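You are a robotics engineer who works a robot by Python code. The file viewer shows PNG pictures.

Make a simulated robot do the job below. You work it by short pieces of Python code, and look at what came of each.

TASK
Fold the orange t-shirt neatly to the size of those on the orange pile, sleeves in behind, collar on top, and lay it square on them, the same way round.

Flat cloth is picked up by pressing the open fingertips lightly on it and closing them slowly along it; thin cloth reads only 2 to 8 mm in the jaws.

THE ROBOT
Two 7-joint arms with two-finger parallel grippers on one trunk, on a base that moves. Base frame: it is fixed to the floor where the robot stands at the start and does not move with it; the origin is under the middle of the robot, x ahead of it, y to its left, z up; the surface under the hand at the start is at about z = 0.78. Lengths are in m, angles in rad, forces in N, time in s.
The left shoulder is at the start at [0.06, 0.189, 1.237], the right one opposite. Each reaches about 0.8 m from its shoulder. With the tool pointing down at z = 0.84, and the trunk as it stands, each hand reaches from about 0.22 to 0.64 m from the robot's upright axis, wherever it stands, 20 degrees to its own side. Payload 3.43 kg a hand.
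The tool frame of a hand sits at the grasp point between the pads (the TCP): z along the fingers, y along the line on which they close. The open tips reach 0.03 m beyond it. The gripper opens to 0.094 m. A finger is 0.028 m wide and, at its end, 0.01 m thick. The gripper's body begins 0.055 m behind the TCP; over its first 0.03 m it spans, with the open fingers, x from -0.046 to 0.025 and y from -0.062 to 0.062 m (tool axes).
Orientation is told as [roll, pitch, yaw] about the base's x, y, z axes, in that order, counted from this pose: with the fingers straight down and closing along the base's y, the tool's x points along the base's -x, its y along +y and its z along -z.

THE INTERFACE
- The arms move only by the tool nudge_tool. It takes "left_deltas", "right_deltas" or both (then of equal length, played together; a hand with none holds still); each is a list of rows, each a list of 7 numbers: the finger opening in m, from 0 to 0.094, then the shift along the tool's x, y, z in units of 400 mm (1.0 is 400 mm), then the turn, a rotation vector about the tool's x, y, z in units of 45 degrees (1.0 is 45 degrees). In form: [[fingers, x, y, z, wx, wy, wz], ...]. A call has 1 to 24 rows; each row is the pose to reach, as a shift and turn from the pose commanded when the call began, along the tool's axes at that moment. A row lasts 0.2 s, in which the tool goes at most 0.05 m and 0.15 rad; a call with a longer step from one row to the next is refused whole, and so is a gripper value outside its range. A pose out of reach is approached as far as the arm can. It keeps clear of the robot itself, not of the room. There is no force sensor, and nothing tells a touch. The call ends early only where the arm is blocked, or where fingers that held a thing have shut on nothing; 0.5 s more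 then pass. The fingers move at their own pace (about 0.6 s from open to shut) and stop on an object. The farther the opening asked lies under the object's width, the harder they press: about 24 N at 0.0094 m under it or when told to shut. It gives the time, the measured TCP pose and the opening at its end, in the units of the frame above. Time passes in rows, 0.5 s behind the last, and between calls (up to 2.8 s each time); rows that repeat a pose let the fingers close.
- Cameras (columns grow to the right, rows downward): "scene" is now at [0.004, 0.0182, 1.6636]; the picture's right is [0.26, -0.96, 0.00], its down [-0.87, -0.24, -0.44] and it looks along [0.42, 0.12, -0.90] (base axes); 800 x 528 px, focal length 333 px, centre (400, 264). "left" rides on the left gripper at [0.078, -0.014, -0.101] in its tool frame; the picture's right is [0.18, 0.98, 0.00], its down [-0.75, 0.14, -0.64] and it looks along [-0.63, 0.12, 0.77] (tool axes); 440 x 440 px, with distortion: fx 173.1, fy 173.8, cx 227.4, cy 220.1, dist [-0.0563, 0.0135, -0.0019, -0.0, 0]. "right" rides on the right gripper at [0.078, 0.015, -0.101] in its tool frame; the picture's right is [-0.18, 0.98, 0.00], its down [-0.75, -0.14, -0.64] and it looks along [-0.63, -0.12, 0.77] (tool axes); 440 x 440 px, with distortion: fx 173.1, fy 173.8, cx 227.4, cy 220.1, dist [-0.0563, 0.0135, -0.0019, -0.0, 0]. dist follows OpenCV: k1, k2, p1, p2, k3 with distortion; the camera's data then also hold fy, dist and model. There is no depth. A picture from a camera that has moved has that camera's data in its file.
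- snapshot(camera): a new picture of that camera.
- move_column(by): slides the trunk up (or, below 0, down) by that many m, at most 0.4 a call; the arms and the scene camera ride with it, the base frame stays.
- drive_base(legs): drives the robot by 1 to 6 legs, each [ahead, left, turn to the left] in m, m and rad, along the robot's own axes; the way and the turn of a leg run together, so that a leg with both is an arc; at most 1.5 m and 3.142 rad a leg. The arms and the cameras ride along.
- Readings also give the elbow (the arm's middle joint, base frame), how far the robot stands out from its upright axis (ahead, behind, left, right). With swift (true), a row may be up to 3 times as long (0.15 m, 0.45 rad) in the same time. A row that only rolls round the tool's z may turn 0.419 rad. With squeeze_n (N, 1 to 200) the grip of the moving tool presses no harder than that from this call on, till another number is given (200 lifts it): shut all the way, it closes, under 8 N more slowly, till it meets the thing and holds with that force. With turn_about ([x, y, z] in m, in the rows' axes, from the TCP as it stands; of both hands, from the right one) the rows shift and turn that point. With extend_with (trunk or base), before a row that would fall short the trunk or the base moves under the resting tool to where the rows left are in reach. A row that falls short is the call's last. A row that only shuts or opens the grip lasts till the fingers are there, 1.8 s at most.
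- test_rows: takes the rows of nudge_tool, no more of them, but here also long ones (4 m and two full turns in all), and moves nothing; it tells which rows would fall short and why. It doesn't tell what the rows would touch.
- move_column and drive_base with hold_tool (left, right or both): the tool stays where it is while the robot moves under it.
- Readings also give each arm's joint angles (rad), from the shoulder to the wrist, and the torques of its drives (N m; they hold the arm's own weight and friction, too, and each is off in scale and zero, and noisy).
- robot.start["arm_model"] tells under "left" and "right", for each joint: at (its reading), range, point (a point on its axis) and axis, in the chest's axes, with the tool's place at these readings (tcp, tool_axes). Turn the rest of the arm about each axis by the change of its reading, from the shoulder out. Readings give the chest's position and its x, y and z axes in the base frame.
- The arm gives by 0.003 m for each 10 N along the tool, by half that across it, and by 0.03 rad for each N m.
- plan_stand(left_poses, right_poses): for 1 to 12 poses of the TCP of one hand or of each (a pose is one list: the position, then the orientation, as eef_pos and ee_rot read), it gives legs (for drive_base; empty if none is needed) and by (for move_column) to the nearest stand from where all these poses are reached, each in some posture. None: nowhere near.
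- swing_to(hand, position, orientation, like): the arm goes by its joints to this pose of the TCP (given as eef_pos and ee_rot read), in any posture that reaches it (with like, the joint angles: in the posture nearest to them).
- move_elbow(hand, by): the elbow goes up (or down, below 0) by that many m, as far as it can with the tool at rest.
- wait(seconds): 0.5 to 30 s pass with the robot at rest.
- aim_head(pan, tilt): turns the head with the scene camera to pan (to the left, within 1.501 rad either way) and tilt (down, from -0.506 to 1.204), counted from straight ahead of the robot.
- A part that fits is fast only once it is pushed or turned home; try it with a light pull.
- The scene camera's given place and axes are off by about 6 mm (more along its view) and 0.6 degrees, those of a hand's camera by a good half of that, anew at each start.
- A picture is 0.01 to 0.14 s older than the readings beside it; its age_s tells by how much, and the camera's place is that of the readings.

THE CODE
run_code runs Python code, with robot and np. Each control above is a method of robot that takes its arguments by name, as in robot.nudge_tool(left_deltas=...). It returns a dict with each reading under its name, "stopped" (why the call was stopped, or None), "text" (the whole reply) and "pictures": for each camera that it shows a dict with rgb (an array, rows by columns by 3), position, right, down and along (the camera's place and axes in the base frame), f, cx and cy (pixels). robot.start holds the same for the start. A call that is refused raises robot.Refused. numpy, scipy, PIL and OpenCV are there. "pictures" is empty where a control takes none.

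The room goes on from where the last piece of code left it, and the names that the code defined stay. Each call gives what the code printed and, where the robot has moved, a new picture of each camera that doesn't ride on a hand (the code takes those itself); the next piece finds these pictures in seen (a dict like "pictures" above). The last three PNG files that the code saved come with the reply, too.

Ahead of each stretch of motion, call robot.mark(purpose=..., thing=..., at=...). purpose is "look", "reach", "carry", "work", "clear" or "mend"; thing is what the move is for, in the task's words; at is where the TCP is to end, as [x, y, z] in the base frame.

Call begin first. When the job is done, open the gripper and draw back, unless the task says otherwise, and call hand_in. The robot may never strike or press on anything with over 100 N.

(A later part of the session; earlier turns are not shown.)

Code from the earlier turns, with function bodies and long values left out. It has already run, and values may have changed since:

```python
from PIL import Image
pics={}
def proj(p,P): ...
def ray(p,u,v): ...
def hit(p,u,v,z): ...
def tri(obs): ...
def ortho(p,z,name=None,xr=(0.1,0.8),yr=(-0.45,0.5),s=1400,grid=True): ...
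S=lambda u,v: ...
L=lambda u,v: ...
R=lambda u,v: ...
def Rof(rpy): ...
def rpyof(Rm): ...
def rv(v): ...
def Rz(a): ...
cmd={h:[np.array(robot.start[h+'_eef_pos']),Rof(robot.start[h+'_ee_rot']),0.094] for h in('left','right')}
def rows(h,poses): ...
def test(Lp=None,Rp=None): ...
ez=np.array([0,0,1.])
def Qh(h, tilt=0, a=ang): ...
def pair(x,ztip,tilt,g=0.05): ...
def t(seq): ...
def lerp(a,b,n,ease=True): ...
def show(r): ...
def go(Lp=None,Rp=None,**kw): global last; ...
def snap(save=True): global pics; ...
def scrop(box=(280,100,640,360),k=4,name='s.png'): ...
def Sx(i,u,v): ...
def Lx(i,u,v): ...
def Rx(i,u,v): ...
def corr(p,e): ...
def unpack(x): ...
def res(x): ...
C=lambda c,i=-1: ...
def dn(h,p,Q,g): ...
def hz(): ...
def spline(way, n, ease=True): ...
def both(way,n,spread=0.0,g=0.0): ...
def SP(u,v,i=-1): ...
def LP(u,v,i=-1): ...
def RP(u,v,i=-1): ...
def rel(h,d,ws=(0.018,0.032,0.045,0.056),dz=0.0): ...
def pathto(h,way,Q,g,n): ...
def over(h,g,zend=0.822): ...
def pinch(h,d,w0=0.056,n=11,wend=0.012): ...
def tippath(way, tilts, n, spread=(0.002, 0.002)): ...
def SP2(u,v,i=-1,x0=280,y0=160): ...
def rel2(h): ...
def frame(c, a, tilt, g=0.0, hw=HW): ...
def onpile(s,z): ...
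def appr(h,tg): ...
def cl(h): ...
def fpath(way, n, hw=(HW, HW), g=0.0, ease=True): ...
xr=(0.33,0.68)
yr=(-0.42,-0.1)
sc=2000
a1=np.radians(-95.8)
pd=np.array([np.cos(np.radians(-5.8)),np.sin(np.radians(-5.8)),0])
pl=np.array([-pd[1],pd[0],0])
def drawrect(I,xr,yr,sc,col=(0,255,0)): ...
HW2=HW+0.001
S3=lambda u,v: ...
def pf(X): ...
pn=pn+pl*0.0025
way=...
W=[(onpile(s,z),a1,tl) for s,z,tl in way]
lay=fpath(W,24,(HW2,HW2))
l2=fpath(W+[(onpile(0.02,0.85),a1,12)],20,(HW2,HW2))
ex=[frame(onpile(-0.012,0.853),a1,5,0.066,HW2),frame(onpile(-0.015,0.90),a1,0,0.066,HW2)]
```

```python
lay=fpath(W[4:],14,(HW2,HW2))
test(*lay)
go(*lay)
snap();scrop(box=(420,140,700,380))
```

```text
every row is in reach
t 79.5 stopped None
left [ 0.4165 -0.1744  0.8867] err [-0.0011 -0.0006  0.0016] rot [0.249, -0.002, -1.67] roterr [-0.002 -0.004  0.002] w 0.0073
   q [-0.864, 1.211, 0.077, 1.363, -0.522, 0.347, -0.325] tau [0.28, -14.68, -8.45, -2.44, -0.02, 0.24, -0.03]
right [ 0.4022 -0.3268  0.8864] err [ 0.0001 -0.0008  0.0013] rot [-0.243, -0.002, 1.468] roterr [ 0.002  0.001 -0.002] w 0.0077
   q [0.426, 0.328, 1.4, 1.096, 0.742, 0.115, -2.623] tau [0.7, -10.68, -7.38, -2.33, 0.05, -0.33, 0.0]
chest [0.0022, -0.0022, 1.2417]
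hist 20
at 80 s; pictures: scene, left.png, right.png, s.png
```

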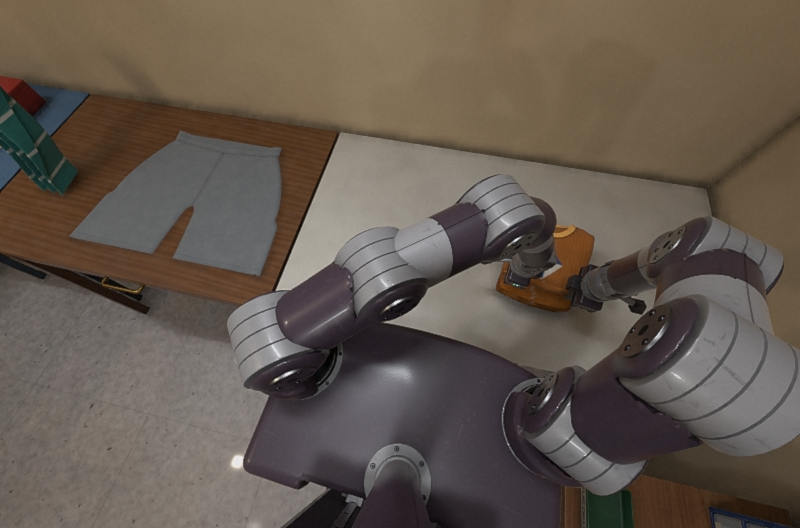

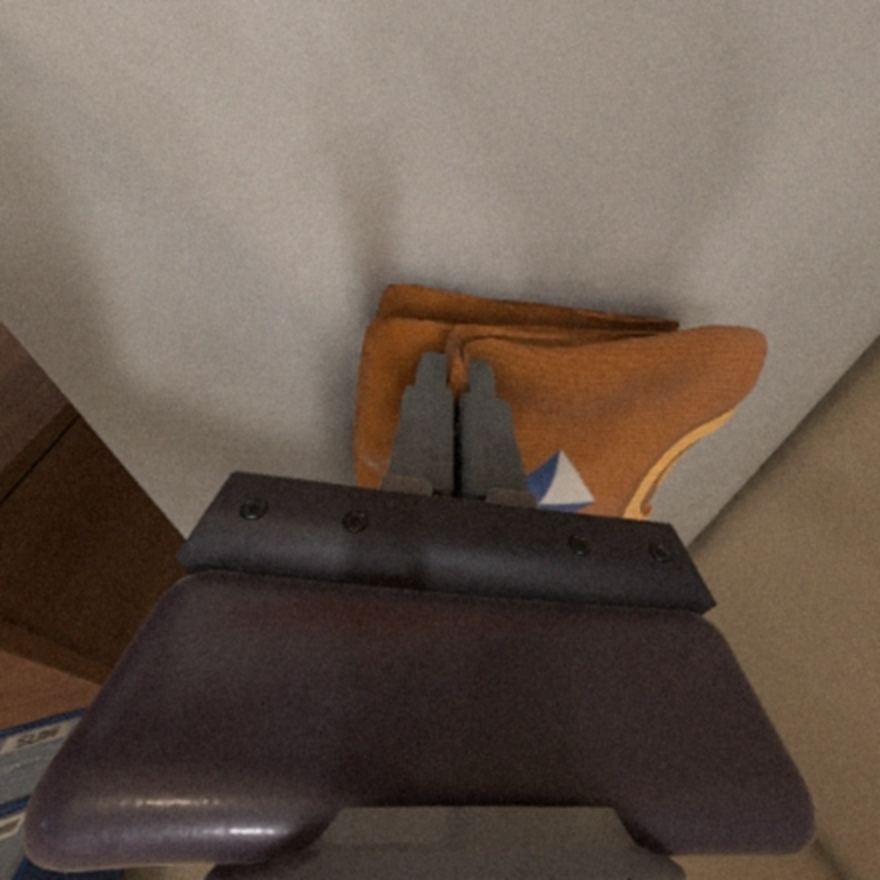

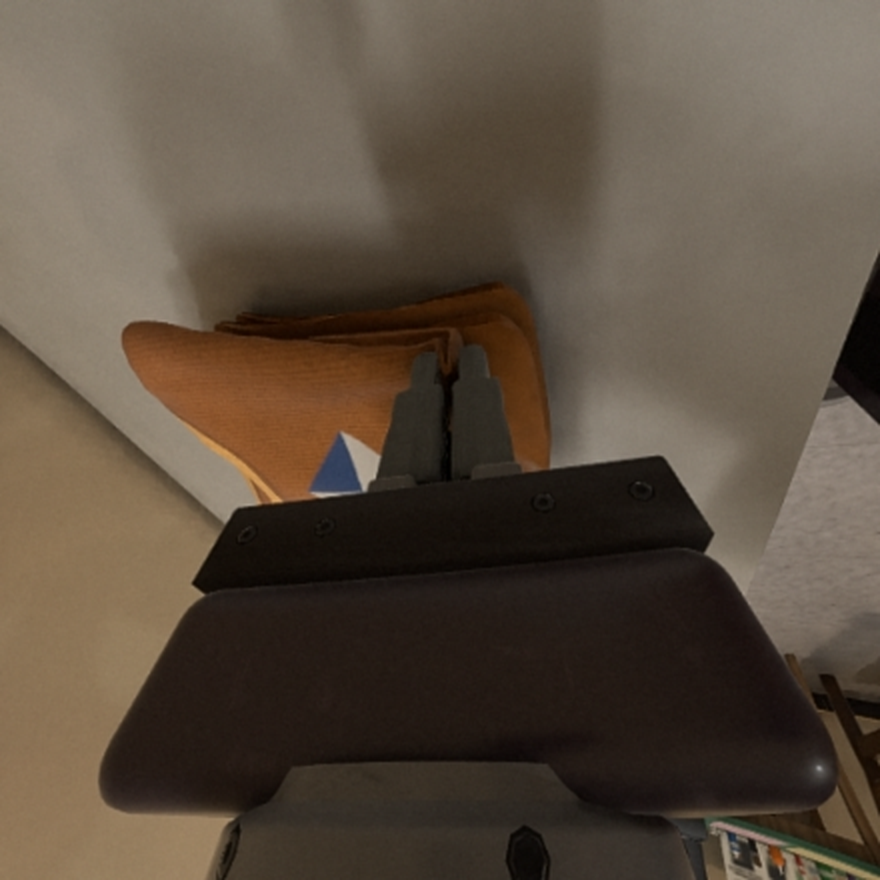

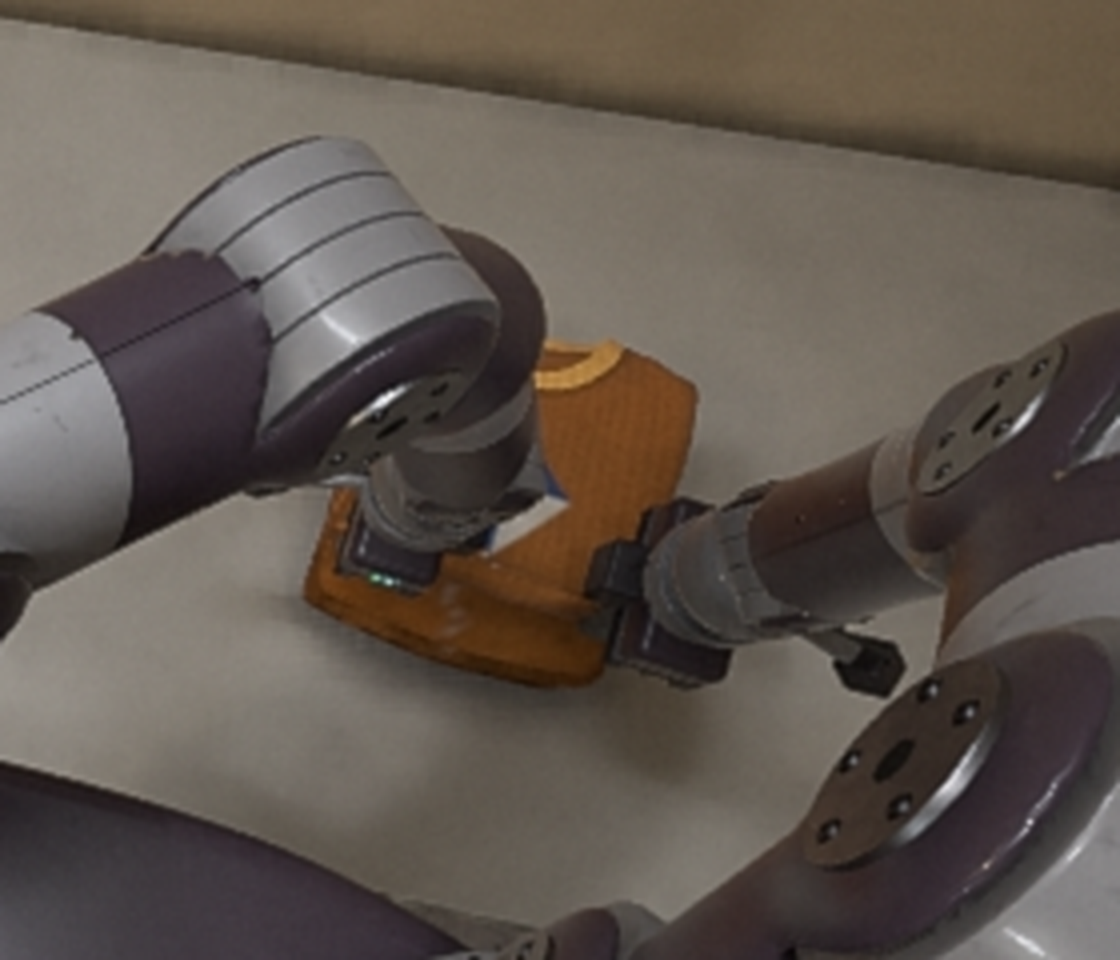

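```python
S4=lambda u,v:SP2(u,v,-1,420,140)
for n,o in dict(shR=[S4(697,390),RP(125,333)],kR=[S4(569,500),RP(342,432)],collarR=[S4(628,348),RP(186,426)]).items():
    X,r=tri(o); print(n,pf(X),r)
for z in(0.85,0.87,0.89): print(z,'shL',pf(hit(*LP(765,340),z)),'kL',pf(hit(*LP(561,451),z)),'colL',pf(hit(*LP(738,408),z)))
a=Image.fromarray(pics['left']['rgb']).crop((170,130,400,270)).resize((1380,840),Image.BICUBIC).point(lambda v:int(255*(v/255)**0.7)); a.save('a.png')
b=Image.fromarray(pics['right']['rgb']).crop((50,130,280,270)).resize((1380,840),Image.BICUBIC).point(lambda v:int(255*(v/255)**0.7)); b.save('b.png')
```

```text
shR [ 0.228 -0.118  0.855] [array([-1. ,  0.4]), array([-3.2, -0.7])]
kR [ 0.109 -0.048  0.859] [array([-0.4,  0.5]), array([-1.4,  0.3])]
collarR [ 0.229 -0.06   0.868] [array([-2.8,  1.9]), array([-8. , -0.1])]
0.85 shL [0.222 0.107 0.85 ] kL [0.116 0.025 0.85 ] colL [0.247 0.058 0.85 ]
0.87 shL [0.186 0.113 0.87 ] kL [0.097 0.044 0.87 ] colL [0.208 0.073 0.87 ]
0.89 shL [0.151 0.12  0.89 ] kL [0.077 0.064 0.89 ] colL [0.168 0.087 0.89 ]
at 80 s; pictures: a.png, b.png
```

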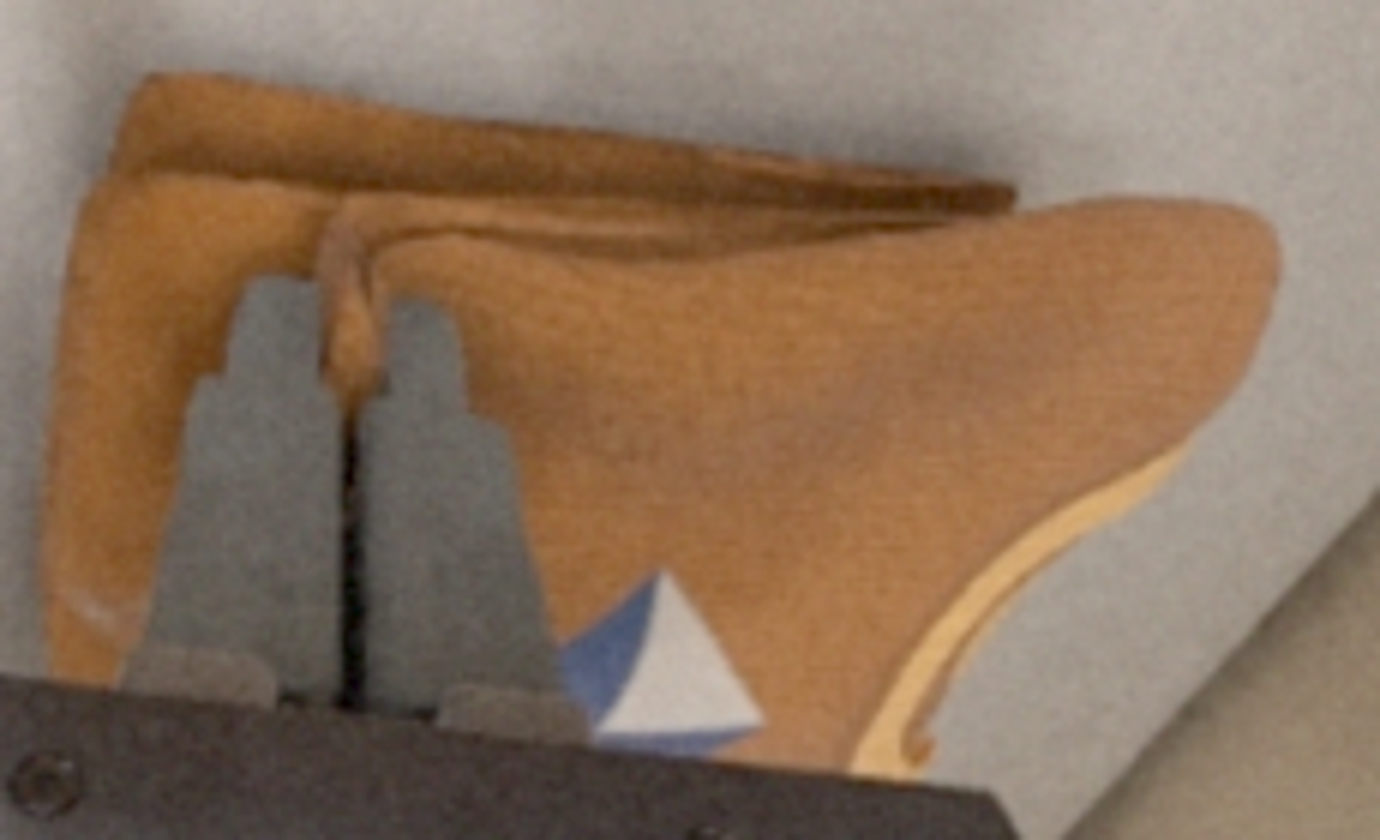

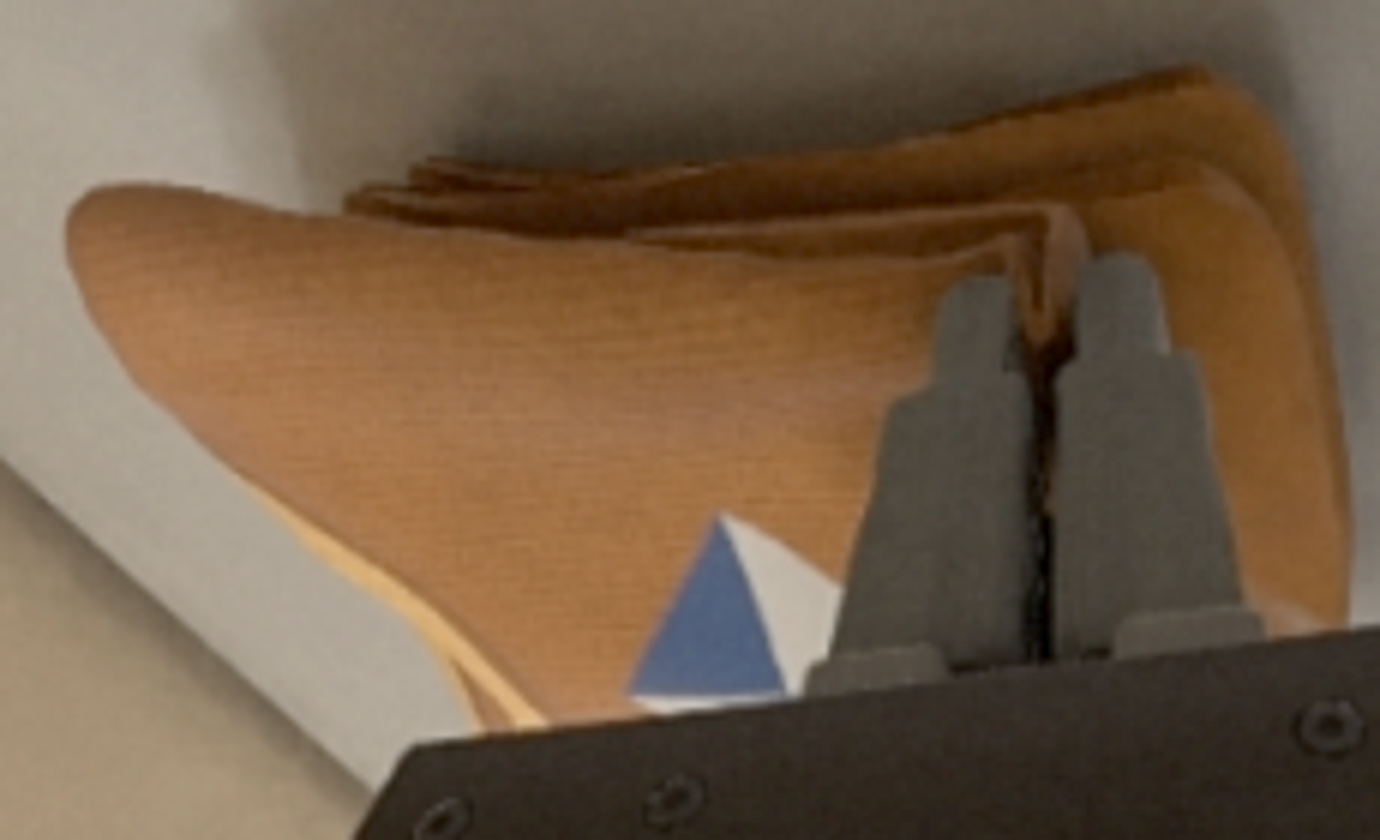

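```python
fin=onpile(0.023,0.851)+pl*0.002
l3=fpath([W[-1],(fin,a1,13)],4,(HW2,HW2))
go(*l3)
ex=[]
for w,tl,dz,e in((0.02,12,0.0005,0.001),(0.034,9,0.001,0.002),(0.048,6,0.002,0.003),(0.062,3,0.004,0.004)):
    ex.append(frame(fin-pd*((w-0.0075)/2+e)+ez*dz,a1,tl,w,HW2))
Lp=[e[0] for e in ex];Rp=[e[1] for e in ex]
test(Lp,Rp)
robot.mark(purpose='clear',thing='folded orange t-shirt: let go on the pile',at=list(Lp[-1][0]))
go(Lp,Rp)
snap();scrop(box=(420,140,700,380))
```

```text
t 82.4 stopped None
left [ 0.4044 -0.1717  0.8824] err [-0.001  -0.0011  0.0022] rot [0.234, 0.002, -1.669] roterr [ 0.001 -0.007  0.003] w 0.0075
   q [-0.876, 1.201, 0.094, 1.388, -0.524, 0.333, -0.307] tau [-0.53, -13.29, -7.41, -1.71, 0.05, 0.33, -0.02]
right [ 0.3909 -0.3241  0.8831] err [ 0.001  -0.0013  0.0029] rot [-0.236, 0.002, 1.468] roterr [-0.003 -0.009 -0.002] w 0.0083
   q [0.428, 0.291, 1.461, 1.087, 0.749, 0.105, -2.634] tau [1.47, -7.86, -5.53, -0.89, 0.05, 0.22, -0.07]
chest [0.0019, -0.002, 1.2418]
every row is in reach
t 83.7 stopped None
left [ 0.3778 -0.1687  0.886 ] err [-0.0016 -0.0008  0.001 ] rot [0.049, 0.004, -1.669] roterr [0.004 0.003 0.003] w 0.0618
   q [-0.86, 1.215, 0.037, 1.4, -0.084, 0.457, -0.733] tau [0.27, -14.38, -8.91, -2.79, -0.01, 0.1, -0.01]
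right [ 0.3634 -0.3208  0.8856] err [-0.0006 -0.0007  0.0006] rot [-0.049, -0.002, 1.467] roterr [ 0.002  0.003 -0.003] w 0.0617
   q [0.417, 0.686, 0.707, 1.67, 0.473, 0.035, -2.36] tau [0.56, -12.16, -7.01, -1.46, 0.1, -0.08, -0.04]
chest [0.0023, -0.0024, 1.2417]
hist 21
at 84 s; pictures: scene, left.png, right.png, s.png
```

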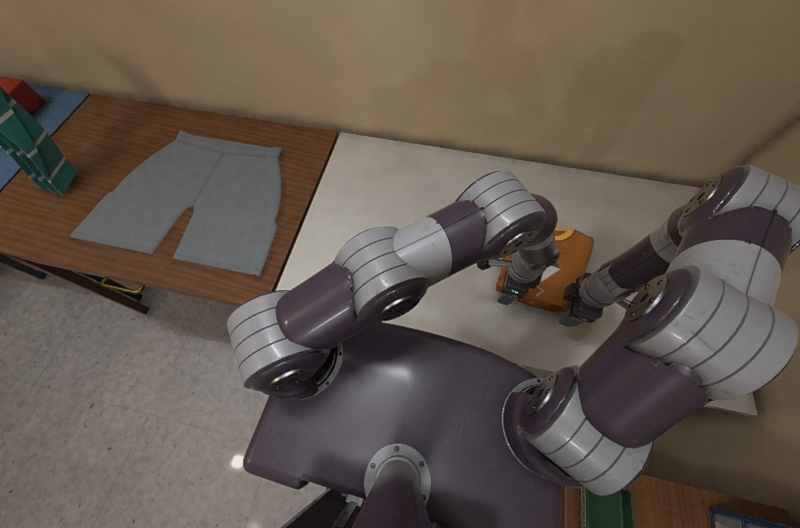

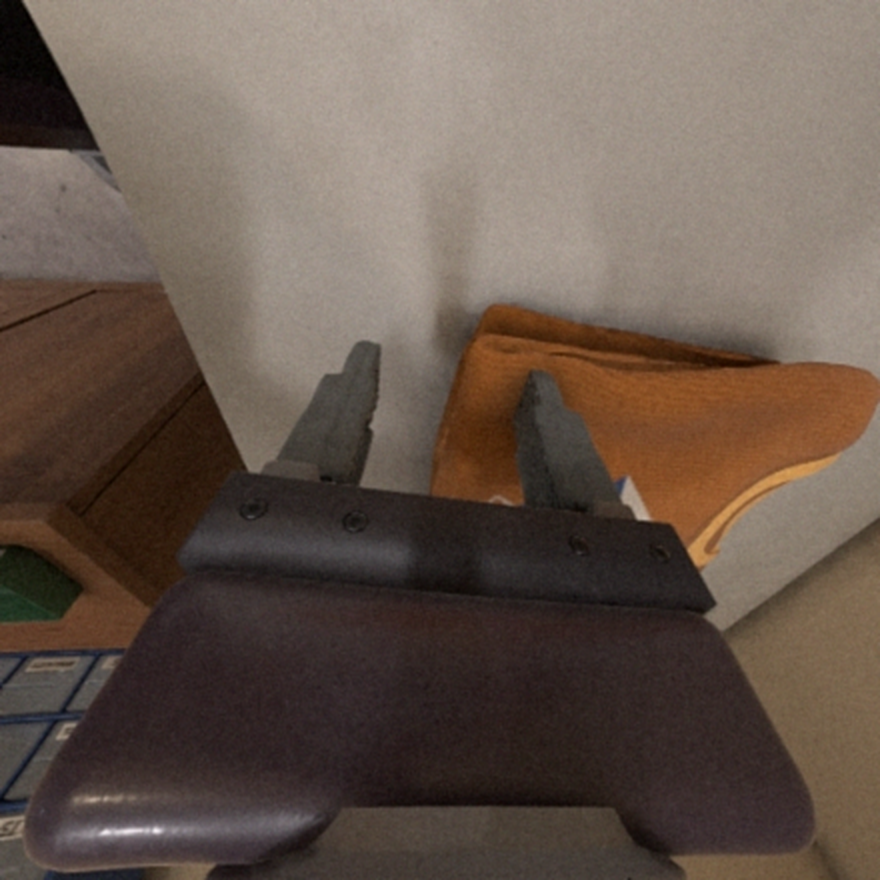

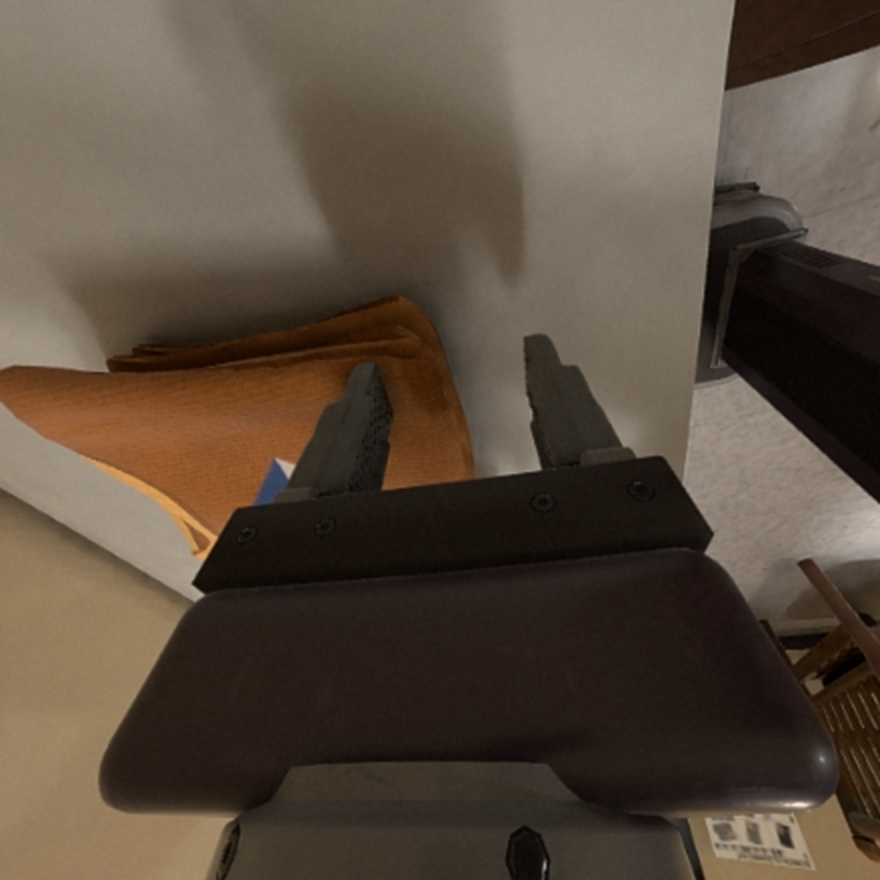

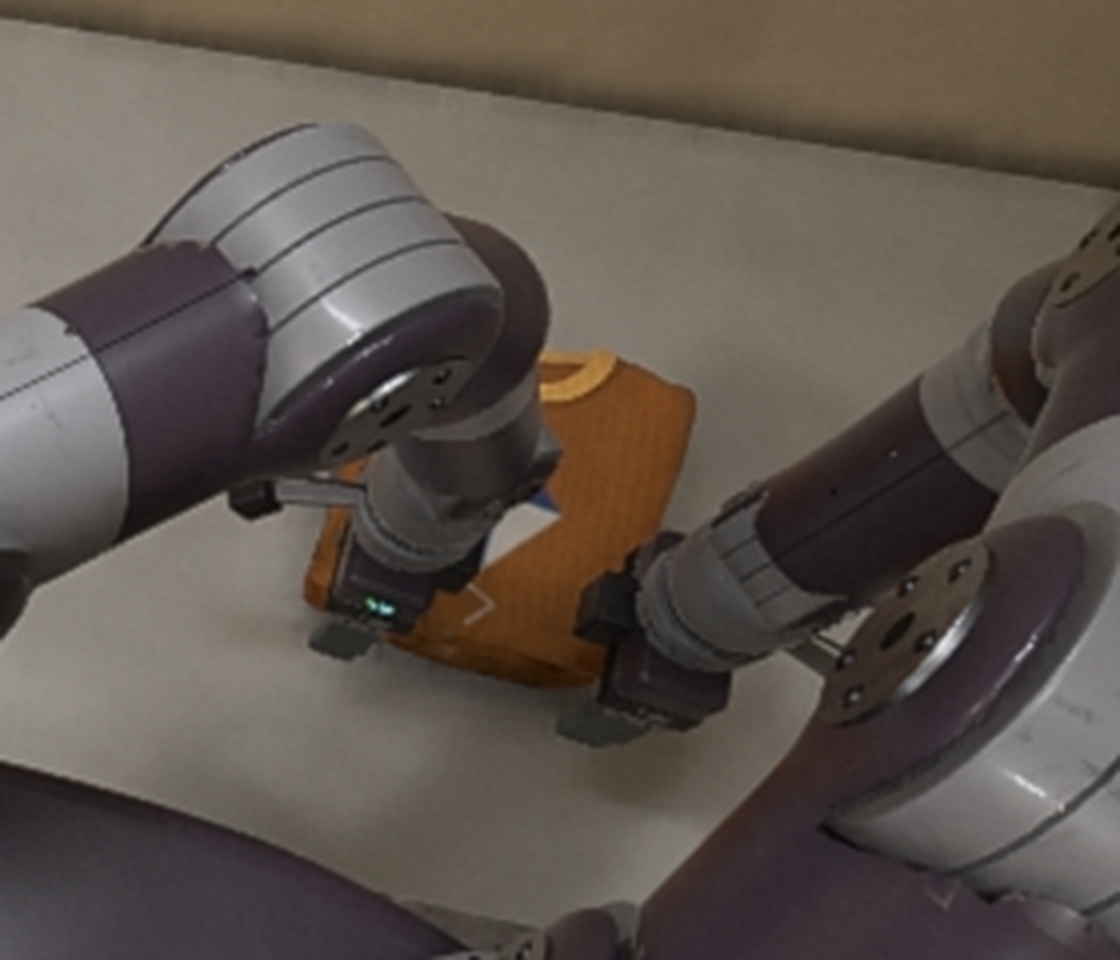

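```python
def Qp(h,tilt=0): return frame([0,0,0],a1,tilt)[0 if h=='left' else 1][1]
def PP(s,w,z): return pn+pd*s+pl*w+ez*z
Lp=pathto('left',[cmd['left'][0]+[0,0,0.035],PP(0.04,0.11,0.98),PP(0.13,0.19,1.02)],Qp('left'),0.062,11)
Rp=pathto('right',[cmd['right'][0]+[0,0,0.035],PP(0.04,-0.10,0.98),PP(0.13,-0.16,1.02)],Qp('right'),0.062,11)
test(Lp,Rp)
robot.mark(purpose='clear',thing='folded orange t-shirt on the pile',at=list(Lp[-1][0]))
go(Lp,Rp)
snap();scrop(box=(470,190,630,340),k=7)
```

```text
every row is in reach
t 86.4 stopped None
left [ 0.5282 -0.0717  1.0214] err [-0.0016 -0.0006  0.0014] rot [-0.003, 0.004, -1.674] roterr [ 0.004  0.003 -0.002] w 0.0618
   q [-0.508, 1.126, -0.103, 1.196, -0.002, 0.925, -1.166] tau [-0.81, -15.84, -9.63, -3.85, -0.08, 0.06, 0.06]
right [ 0.4935 -0.4202  1.0205] err [-0.0009 -0.0009  0.0005] rot [0.0, -0.005, 1.47] roterr [ 0.005 -0.001  0.   ] w 0.0617
   q [0.492, 0.965, -0.047, 1.47, 0.007, 0.752, -1.965] tau [0.3, -15.61, -9.74, -4.05, 0.15, 0.03, -0.01]
chest [0.0028, -0.0021, 1.2417]
hist 22
at 86 s; pictures: scene, left.png, right.png, s.png
```

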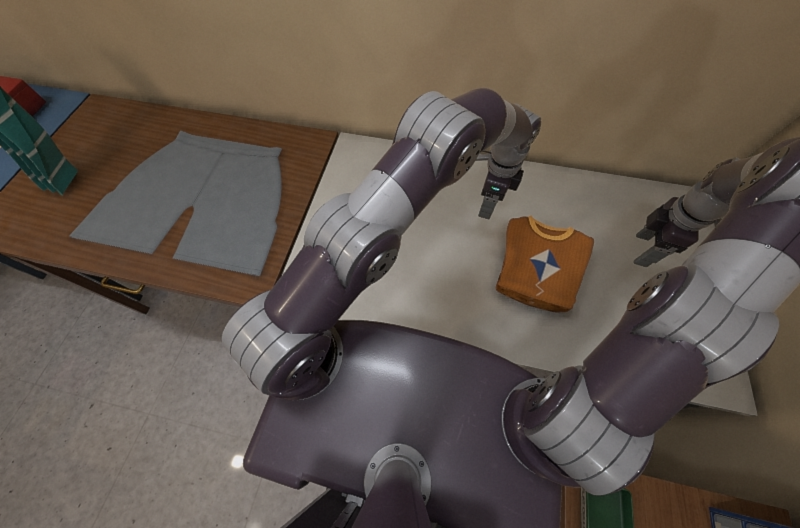

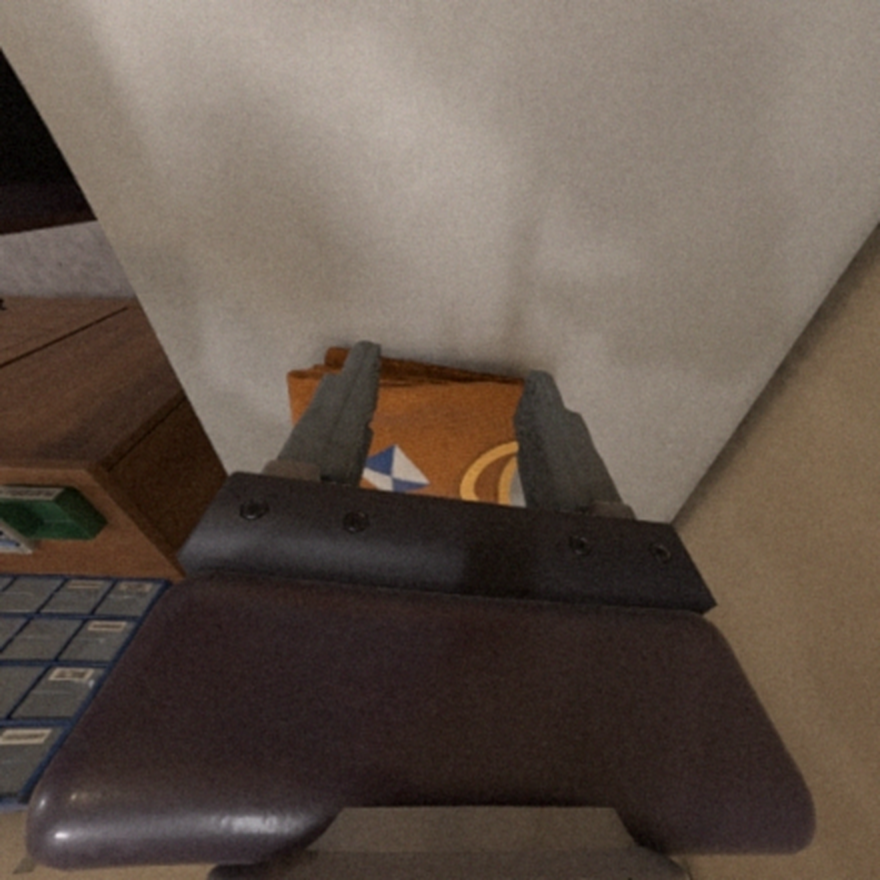

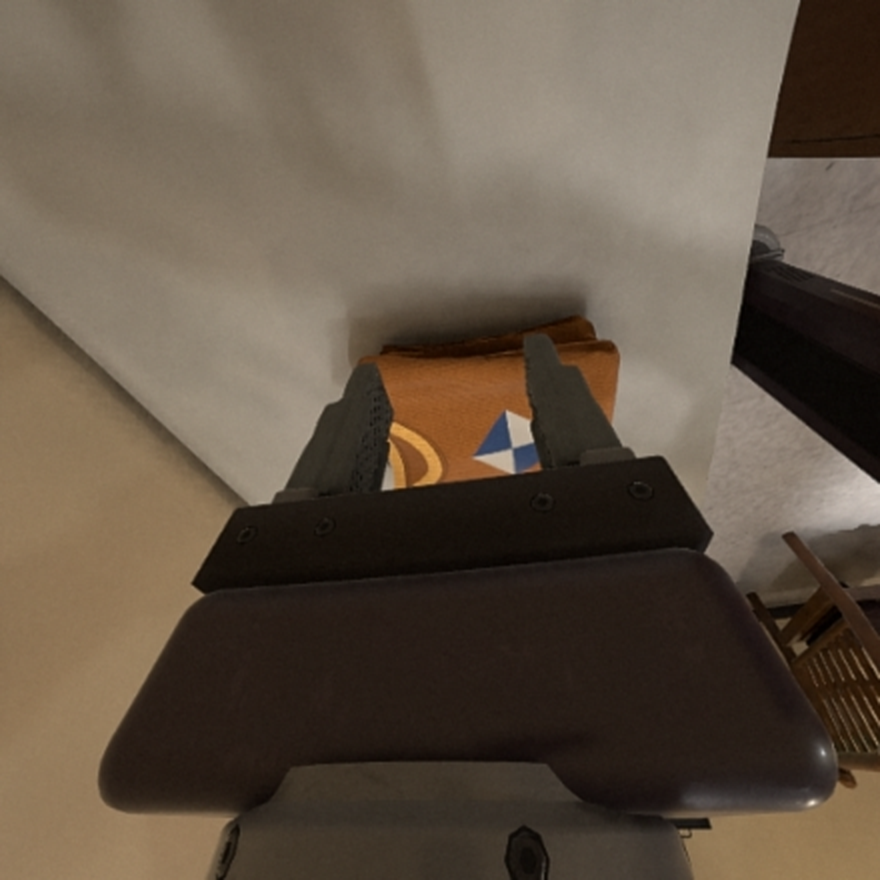

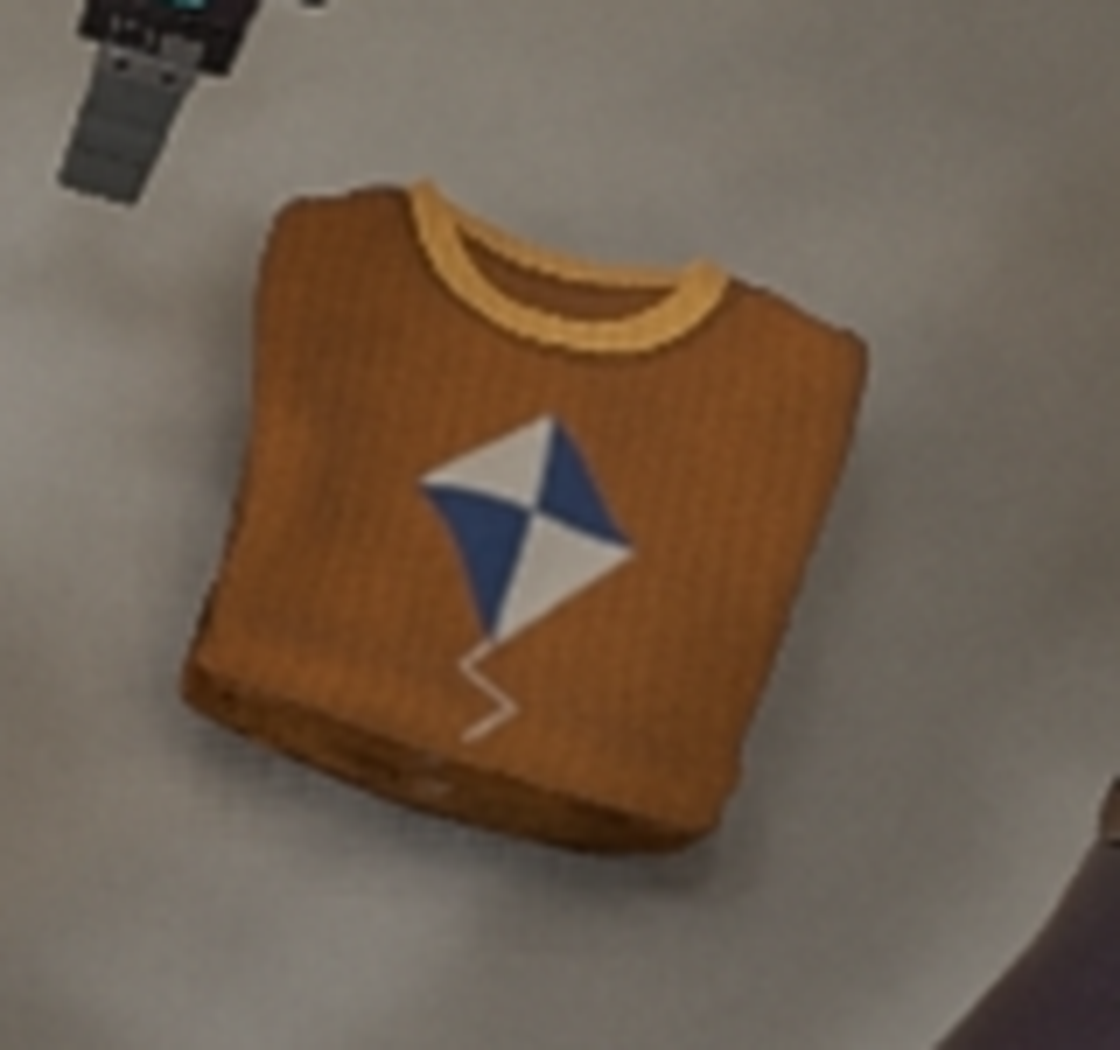

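```python
pn=np.array([0.381,-0.2495,0])
S7=lambda u,v:(C('scene'),470+(u+0.5)/7-0.5,190+(v+0.5)/7-0.5)
for n,o in dict(kite=[S7(537,512),LP(391,472),RP(512,449)],kT=[S7(553,413),LP(430,484),RP(472,457)],kL=[S7(418,484),LP(395,444)],kR=[S7(636,552),RP(506,409)],collarFront=[S7(575,352),LP(460,492),RP(443,468)],nearL=[S7(197,662),LP(288,374)],nearR=[S7(722,822),RP(615,343)],shR=[S7(868,345),RP(362,360)]).items():
    X,r=tri(o); print(n,pf(X),r)
ims=[drawrect(ortho(C(c,-1),0.85,None,xr,yr,sc),xr,yr,sc) for c in('scene','right','left')]
I=Image.new('RGB',(sum(i.width for i in ims),ims[0].height)); x=0
for i in ims: I.paste(i,(x,0)); x+=i.width
I.save('a.png')
a=Image.fromarray(pics['left']['rgb']).crop((130,160,290,265)).resize((1280,840),Image.BICUBIC).point(lambda v:int(255*(v/255)**0.7)); a.save('b.png')
b=Image.fromarray(pics['right']['rgb']).crop((165,150,325,255)).resize((1280,840),Image.BICUBIC).point(lambda v:int(255*(v/255)**0.7)); b.save('c.png')
```

```text
kite [0.098 0.001 0.865] [array([-1.8, -0.5]), array([0.7, 1.8]), array([ 1.1, -1.4])]
kT [0.14  0.    0.871] [array([-0.4, -0.3]), array([0.6, 0.5]), array([ 0.8, -0.6])]
kL [0.098 0.04  0.86 ] [array([-0.1,  0. ]), array([0.1, 0.1])]
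kR [ 0.1   -0.043  0.859] [array([-0.2, -0.7]), array([ 0.7, -0.7])]
collarFront [0.169 0.    0.878] [array([-0.7, -1.7]), array([-0.7,  0.6]), array([ 0.9, -1.7])]
nearL [-0.001  0.1    0.855] [array([ 0.6, -0.1]), array([-0.3, -0.8])]
nearR [ 0.004 -0.09   0.854] [array([-0.3, -0.5]), array([ 0.6, -0.6])]
shR [ 0.218 -0.115  0.861] [array([0. , 0.7]), array([-0.8,  0.8])]
at 86 s; pictures: a.png, b.png, c.png
```

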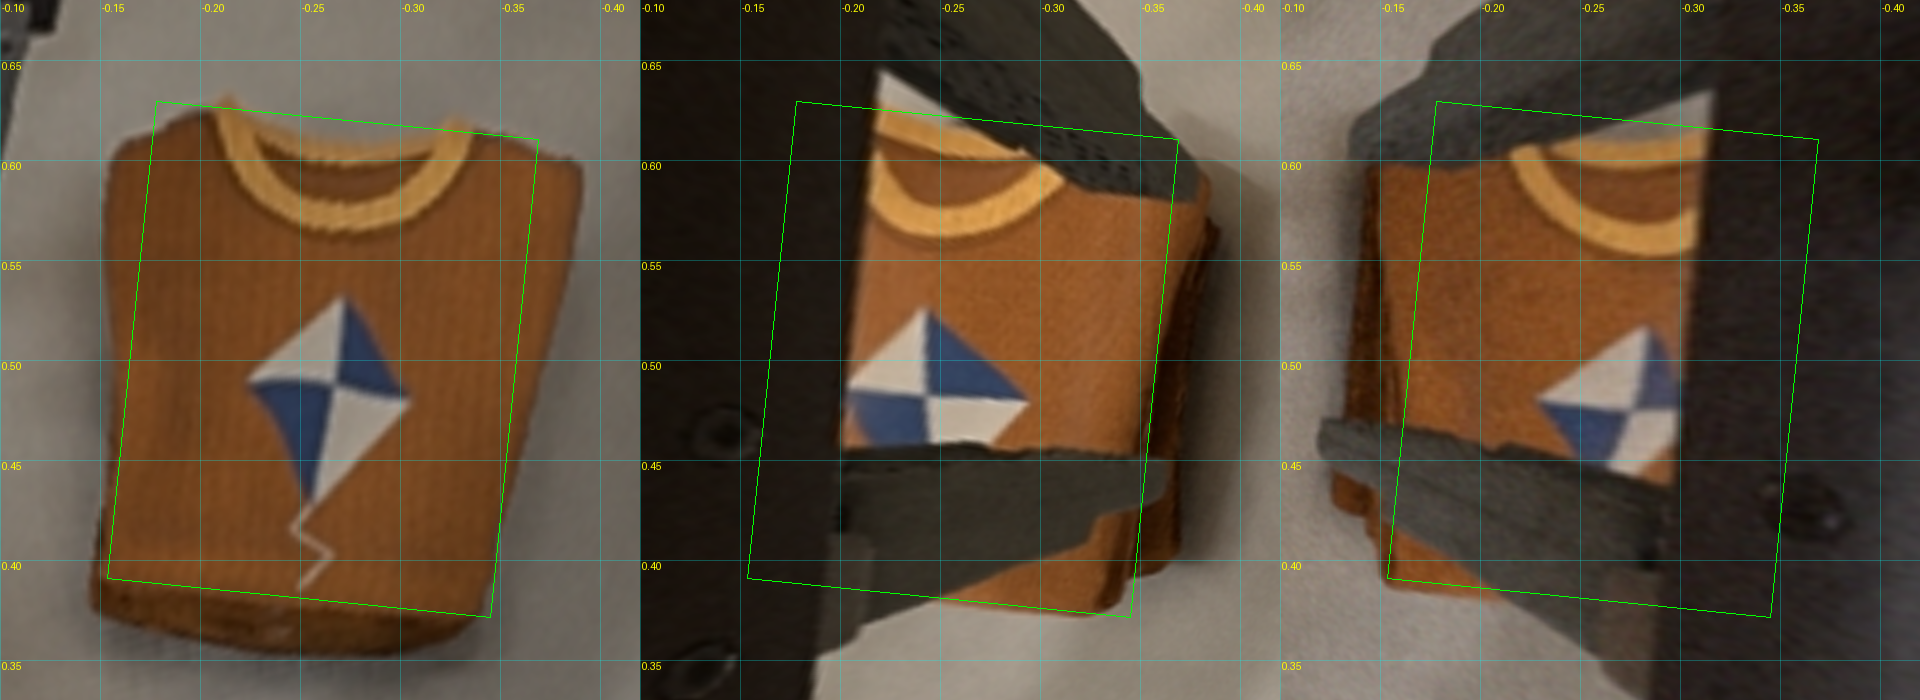

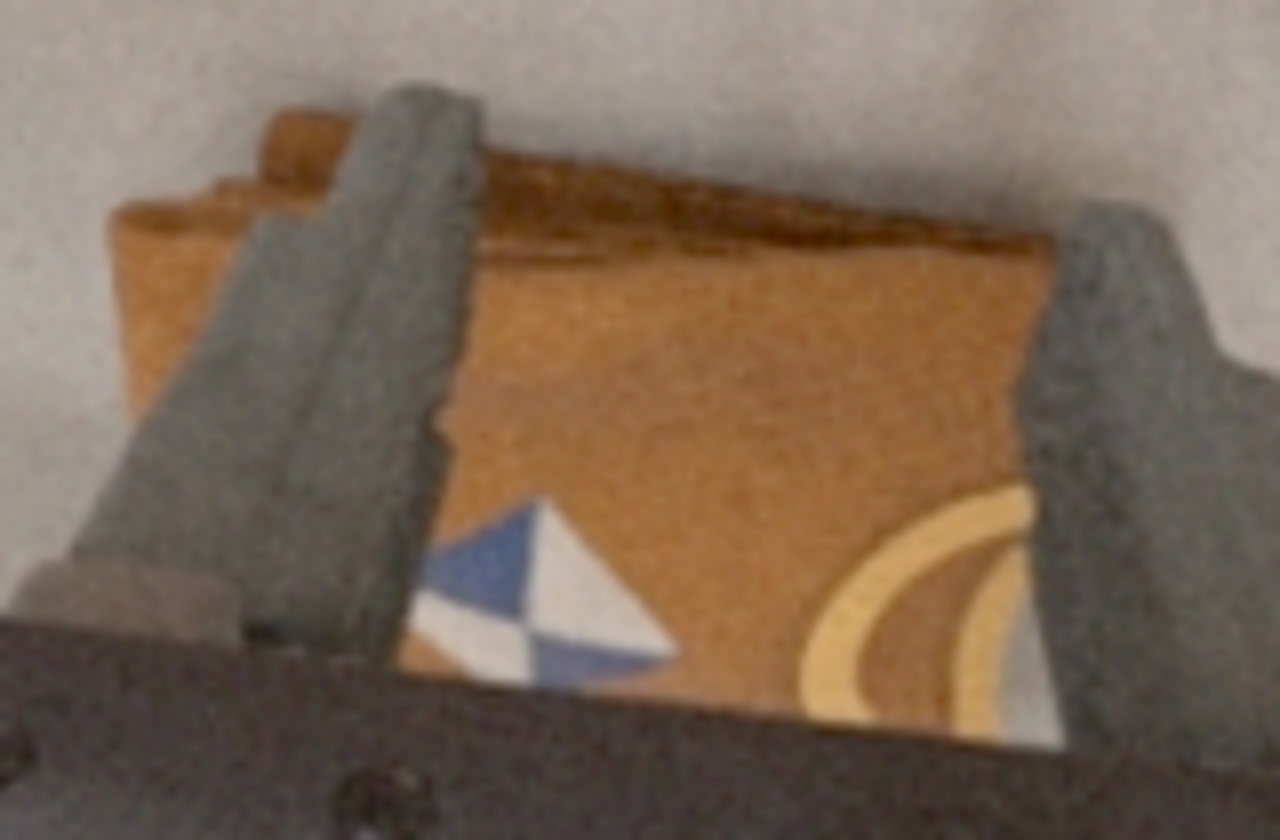

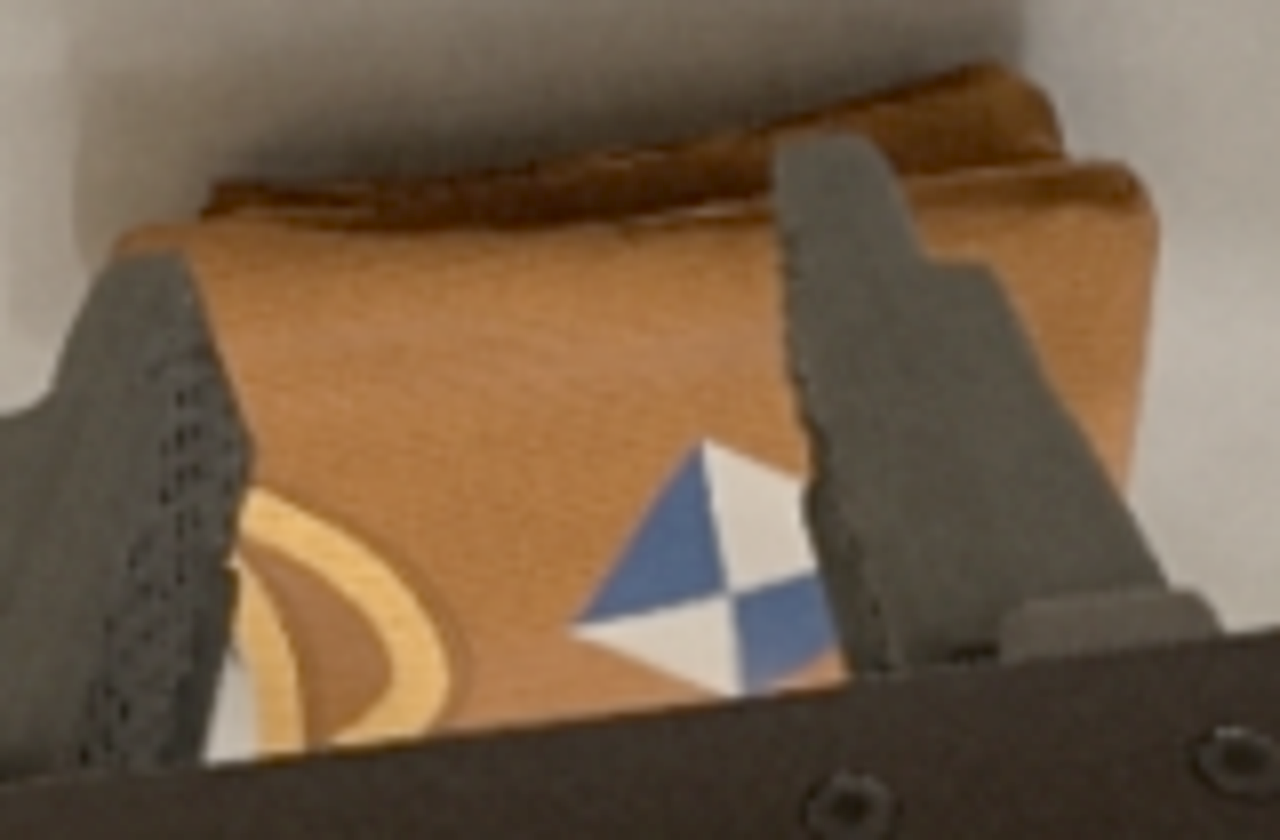

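```python
LB=lambda u,v:(C('left'),130+(u+.5)/8-.5,160+(v+.5)/8-.5)
RB=lambda u,v:(C('right'),165+(u+.5)/8-.5,150+(v+.5)/8-.5)
# depth of curves: scan z for the best agreement of the yellow collar between scene, left and right
def yel(I):
    a=np.asarray(I).astype(float); return (a[...,1]/(a[...,0]+1)>0.64)&(a[...,2]/(a[...,0]+1)<0.55)&(a[...,0]>110)
for name,xr_,yr_ in(('front',(0.54,0.585),(-0.29,-0.245)),('back',(0.585,0.63),(-0.285,-0.25))):
    out=[]
    for z in np.arange(0.845,0.89,0.005):
        m=[yel(ortho(C(c),z,None,xr_,yr_,2000,False)) for c in('scene','left','right')]
        out.append((round(z,3),[round(xr_[1]-np.mean(np.nonzero(k)[0])/2000,4) if k.any() else None for k in m]))
    print(name); [print('  ',o) for o in out]
# silhouettes of the side edges from the two heights of each hand camera
for z in(0.84,0.85,0.86):
    print(z,'R22',[pf(hit(*RB(u,v),z)) for u,v in((130,232),(250,220),(400,230),(600,224),(760,215))])
    print(z,'R21',[pf(hit(*RP(u,v,21),z)) for u,v in((12,366),(100,372),(180,372),(260,366))])
    print(z,'L22',[pf(hit(*LB(u,v),z)) for u,v in((1050,255),(900,250),(700,260),(500,268))])
    print(z,'L21',[pf(hit(*LP(u,v,21),z)) for u,v in((872,375),(820,363),(720,366),(640,371))])
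    print(z,'S',[pf(hit(*S7(u,v),z)) for u,v in((280,210),(258,290),(252,420),(868,350),(845,440),(800,590))])
```

```text
front
   (np.float64(0.845), [np.float64(0.5765), np.float64(0.5668), np.float64(0.5745)])
   (np.float64(0.85), [np.float64(0.5732), np.float64(0.5643), np.float64(0.5723)])
   (np.float64(0.855), [np.float64(0.5697), np.float64(0.5623), np.float64(0.5699)])
   (np.float64(0.86), [np.float64(0.5661), np.float64(0.5608), np.float64(0.5674)])
   (np.float64(0.865), [np.float64(0.5626), np.float64(0.5599), np.float64(0.5655)])
   (np.float64(0.87), [np.float64(0.562), np.float64(0.5592), np.float64(0.5644)])
   (np.float64(0.875), [np.float64(0.5629), np.float64(0.5584), np.float64(0.5641)])
   (np.float64(0.88), [np.float64(0.563), np.float64(0.5578), np.float64(0.5634)])
   (np.float64(0.885), [np.float64(0.5604), np.float64(0.5574), np.float64(0.5619)])
   (np.float64(0.89), [np.float64(0.5586), np.float64(0.5572), np.float64(0.5613)])
back
   (np.float64(0.845), [np.float64(0.6067), np.float64(0.6047), np.float64(0.6073)])
   (np.float64(0.85), [np.float64(0.6034), np.float64(0.6029), np.float64(0.6073)])
   (np.float64(0.855), [np.float64(0.5995), np.float64(0.6014), np.float64(0.6057)])
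   (np.float64(0.86), [np.float64(0.5957), np.float64(0.6001), np.float64(0.6041)])
   (np.float64(0.865), [np.float64(0.5919), np.float64(0.5989), np.float64(0.6024)])
   (np.float64(0.87), [np.float64(0.589), np.float64(0.598), np.float64(0.6009)])
   (np.float64(0.875), [np.float64(0.5872), np.float64(0.5971), np.float64(0.5995)])
   (np.float64(0.88), [np.float64(0.5855), np.float64(0.5959), np.float64(0.5979)])
   (np.float64(0.885), [None, np.float64(0.5948), np.float64(0.596)])
   (np.float64(0.89), [None, np.float64(0.5937), np.float64(0.5943)])
0.84 R22 [array([ 0.223, -0.109,  0.84 ]), array([ 0.196, -0.107,  0.84 ]), array([ 0.163, -0.098,  0.84 ]), array([ 0.119, -0.091,  0.84 ]), array([ 0.083, -0.086,  0.84 ])]
0.84 R21 [array([ 0.23 , -0.113,  0.84 ]), array([ 0.181, -0.101,  0.84 ]), array([ 0.134, -0.093,  0.84 ]), array([ 0.088, -0.089,  0.84 ])]
0.84 L22 [array([0.208, 0.117, 0.84 ]), array([0.173, 0.112, 0.84 ]), array([0.127, 0.101, 0.84 ]), array([0.082, 0.091, 0.84 ])]
0.84 L21 [array([0.218, 0.112, 0.84 ]), array([0.18 , 0.113, 0.84 ]), array([0.125, 0.102, 0.84 ]), array([0.083, 0.092, 0.84 ])]
0.84 S [array([0.218, 0.114, 0.84 ]), array([0.176, 0.114, 0.84 ]), array([0.116, 0.103, 0.84 ]), array([ 0.234, -0.124,  0.84 ]), array([ 0.188, -0.12 ,  0.84 ]), array([ 0.116, -0.112,  0.84 ])]
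0.85 R22 [array([ 0.219, -0.114,  0.85 ]), array([ 0.193, -0.111,  0.85 ]), array([ 0.161, -0.103,  0.85 ]), array([ 0.118, -0.096,  0.85 ]), array([ 0.084, -0.092,  0.85 ])]
0.85 R21 [array([ 0.212, -0.116,  0.85 ]), array([ 0.166, -0.105,  0.85 ]), array([ 0.123, -0.097,  0.85 ]), array([ 0.08 , -0.093,  0.85 ])]
0.85 L22 [array([0.204, 0.123, 0.85 ]), array([0.171, 0.118, 0.85 ]), array([0.127, 0.107, 0.85 ]), array([0.083, 0.097, 0.85 ])]
0.85 L21 [array([0.201, 0.115, 0.85 ]), array([0.166, 0.116, 0.85 ]), array([0.114, 0.106, 0.85 ]), array([0.076, 0.096, 0.85 ])]
0.85 S [array([0.21 , 0.115, 0.85 ]), array([0.169, 0.115, 0.85 ]), array([0.109, 0.104, 0.85 ]), array([ 0.226, -0.12 ,  0.85 ]), array([ 0.181, -0.116,  0.85 ]), array([ 0.109, -0.108,  0.85 ])]
0.86 R22 [array([ 0.215, -0.118,  0.86 ]), array([ 0.19 , -0.116,  0.86 ]), array([ 0.16 , -0.108,  0.86 ]), array([ 0.118, -0.101,  0.86 ]), array([ 0.085, -0.097,  0.86 ])]
0.86 R21 [array([ 0.195, -0.118,  0.86 ]), array([ 0.152, -0.108,  0.86 ]), array([ 0.112, -0.101,  0.86 ]), array([ 0.072, -0.097,  0.86 ])]
0.86 L22 [array([0.201, 0.128, 0.86 ]), array([0.169, 0.123, 0.86 ]), array([0.127, 0.113, 0.86 ]), array([0.084, 0.104, 0.86 ])]
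0.86 L21 [array([0.184, 0.118, 0.86 ]), array([0.151, 0.119, 0.86 ]), array([0.103, 0.109, 0.86 ]), array([0.068, 0.101, 0.86 ])]
0.86 S [array([0.203, 0.116, 0.86 ]), array([0.162, 0.116, 0.86 ]), array([0.103, 0.105, 0.86 ]), array([ 0.218, -0.116,  0.86 ]), array([ 0.174, -0.112,  0.86 ]), array([ 0.103, -0.104,  0.86 ])]
at 86 s; pictures: none, as the robot has not moved
```

```python
def Qt(h,ts,tw):
    sg=1 if h=='left' else -1
    return rv(-pd*np.radians(tw)*sg)@Qp(h,ts)
QtL=Qt('left',16,8); QtR=Qt('right',4,6)
print(QtL[:,2]@pd,QtL[:,2]@pl,QtR[:,2]@pd,QtR[:,2]@pl)
def push(h,w,z,s=0.183):
    Q=QtL if h=='left' else QtR; sg=1 if h=='left' else -1
    return PP(s,sg*w,z)-0.03*Q[:,2]+0.013*Q[:,0]
Lp=pathto('left',[push('left',0.145,0.90),push('left',0.132,0.836)],QtL,0.008,10)
Rp=pathto('right',[push('right',0.14,0.90),push('right',0.132,0.845)],QtR,0.008,10)
test(Lp+[(push('left',w,z),QtL,0.008) for w,z in((0.112,0.836),(0.1,0.851),(0.074,0.853))],Rp+[(push('right',w,z),QtR,0.008) for w,z in((0.112,0.845),(0.1,0.851),(0.074,0.853))])
```

```text
0.27563735581699916 -0.13378177105786737 0.0697564737441253 0.1042738371847157
every row is in reach
at 86 s; pictures: scene
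```

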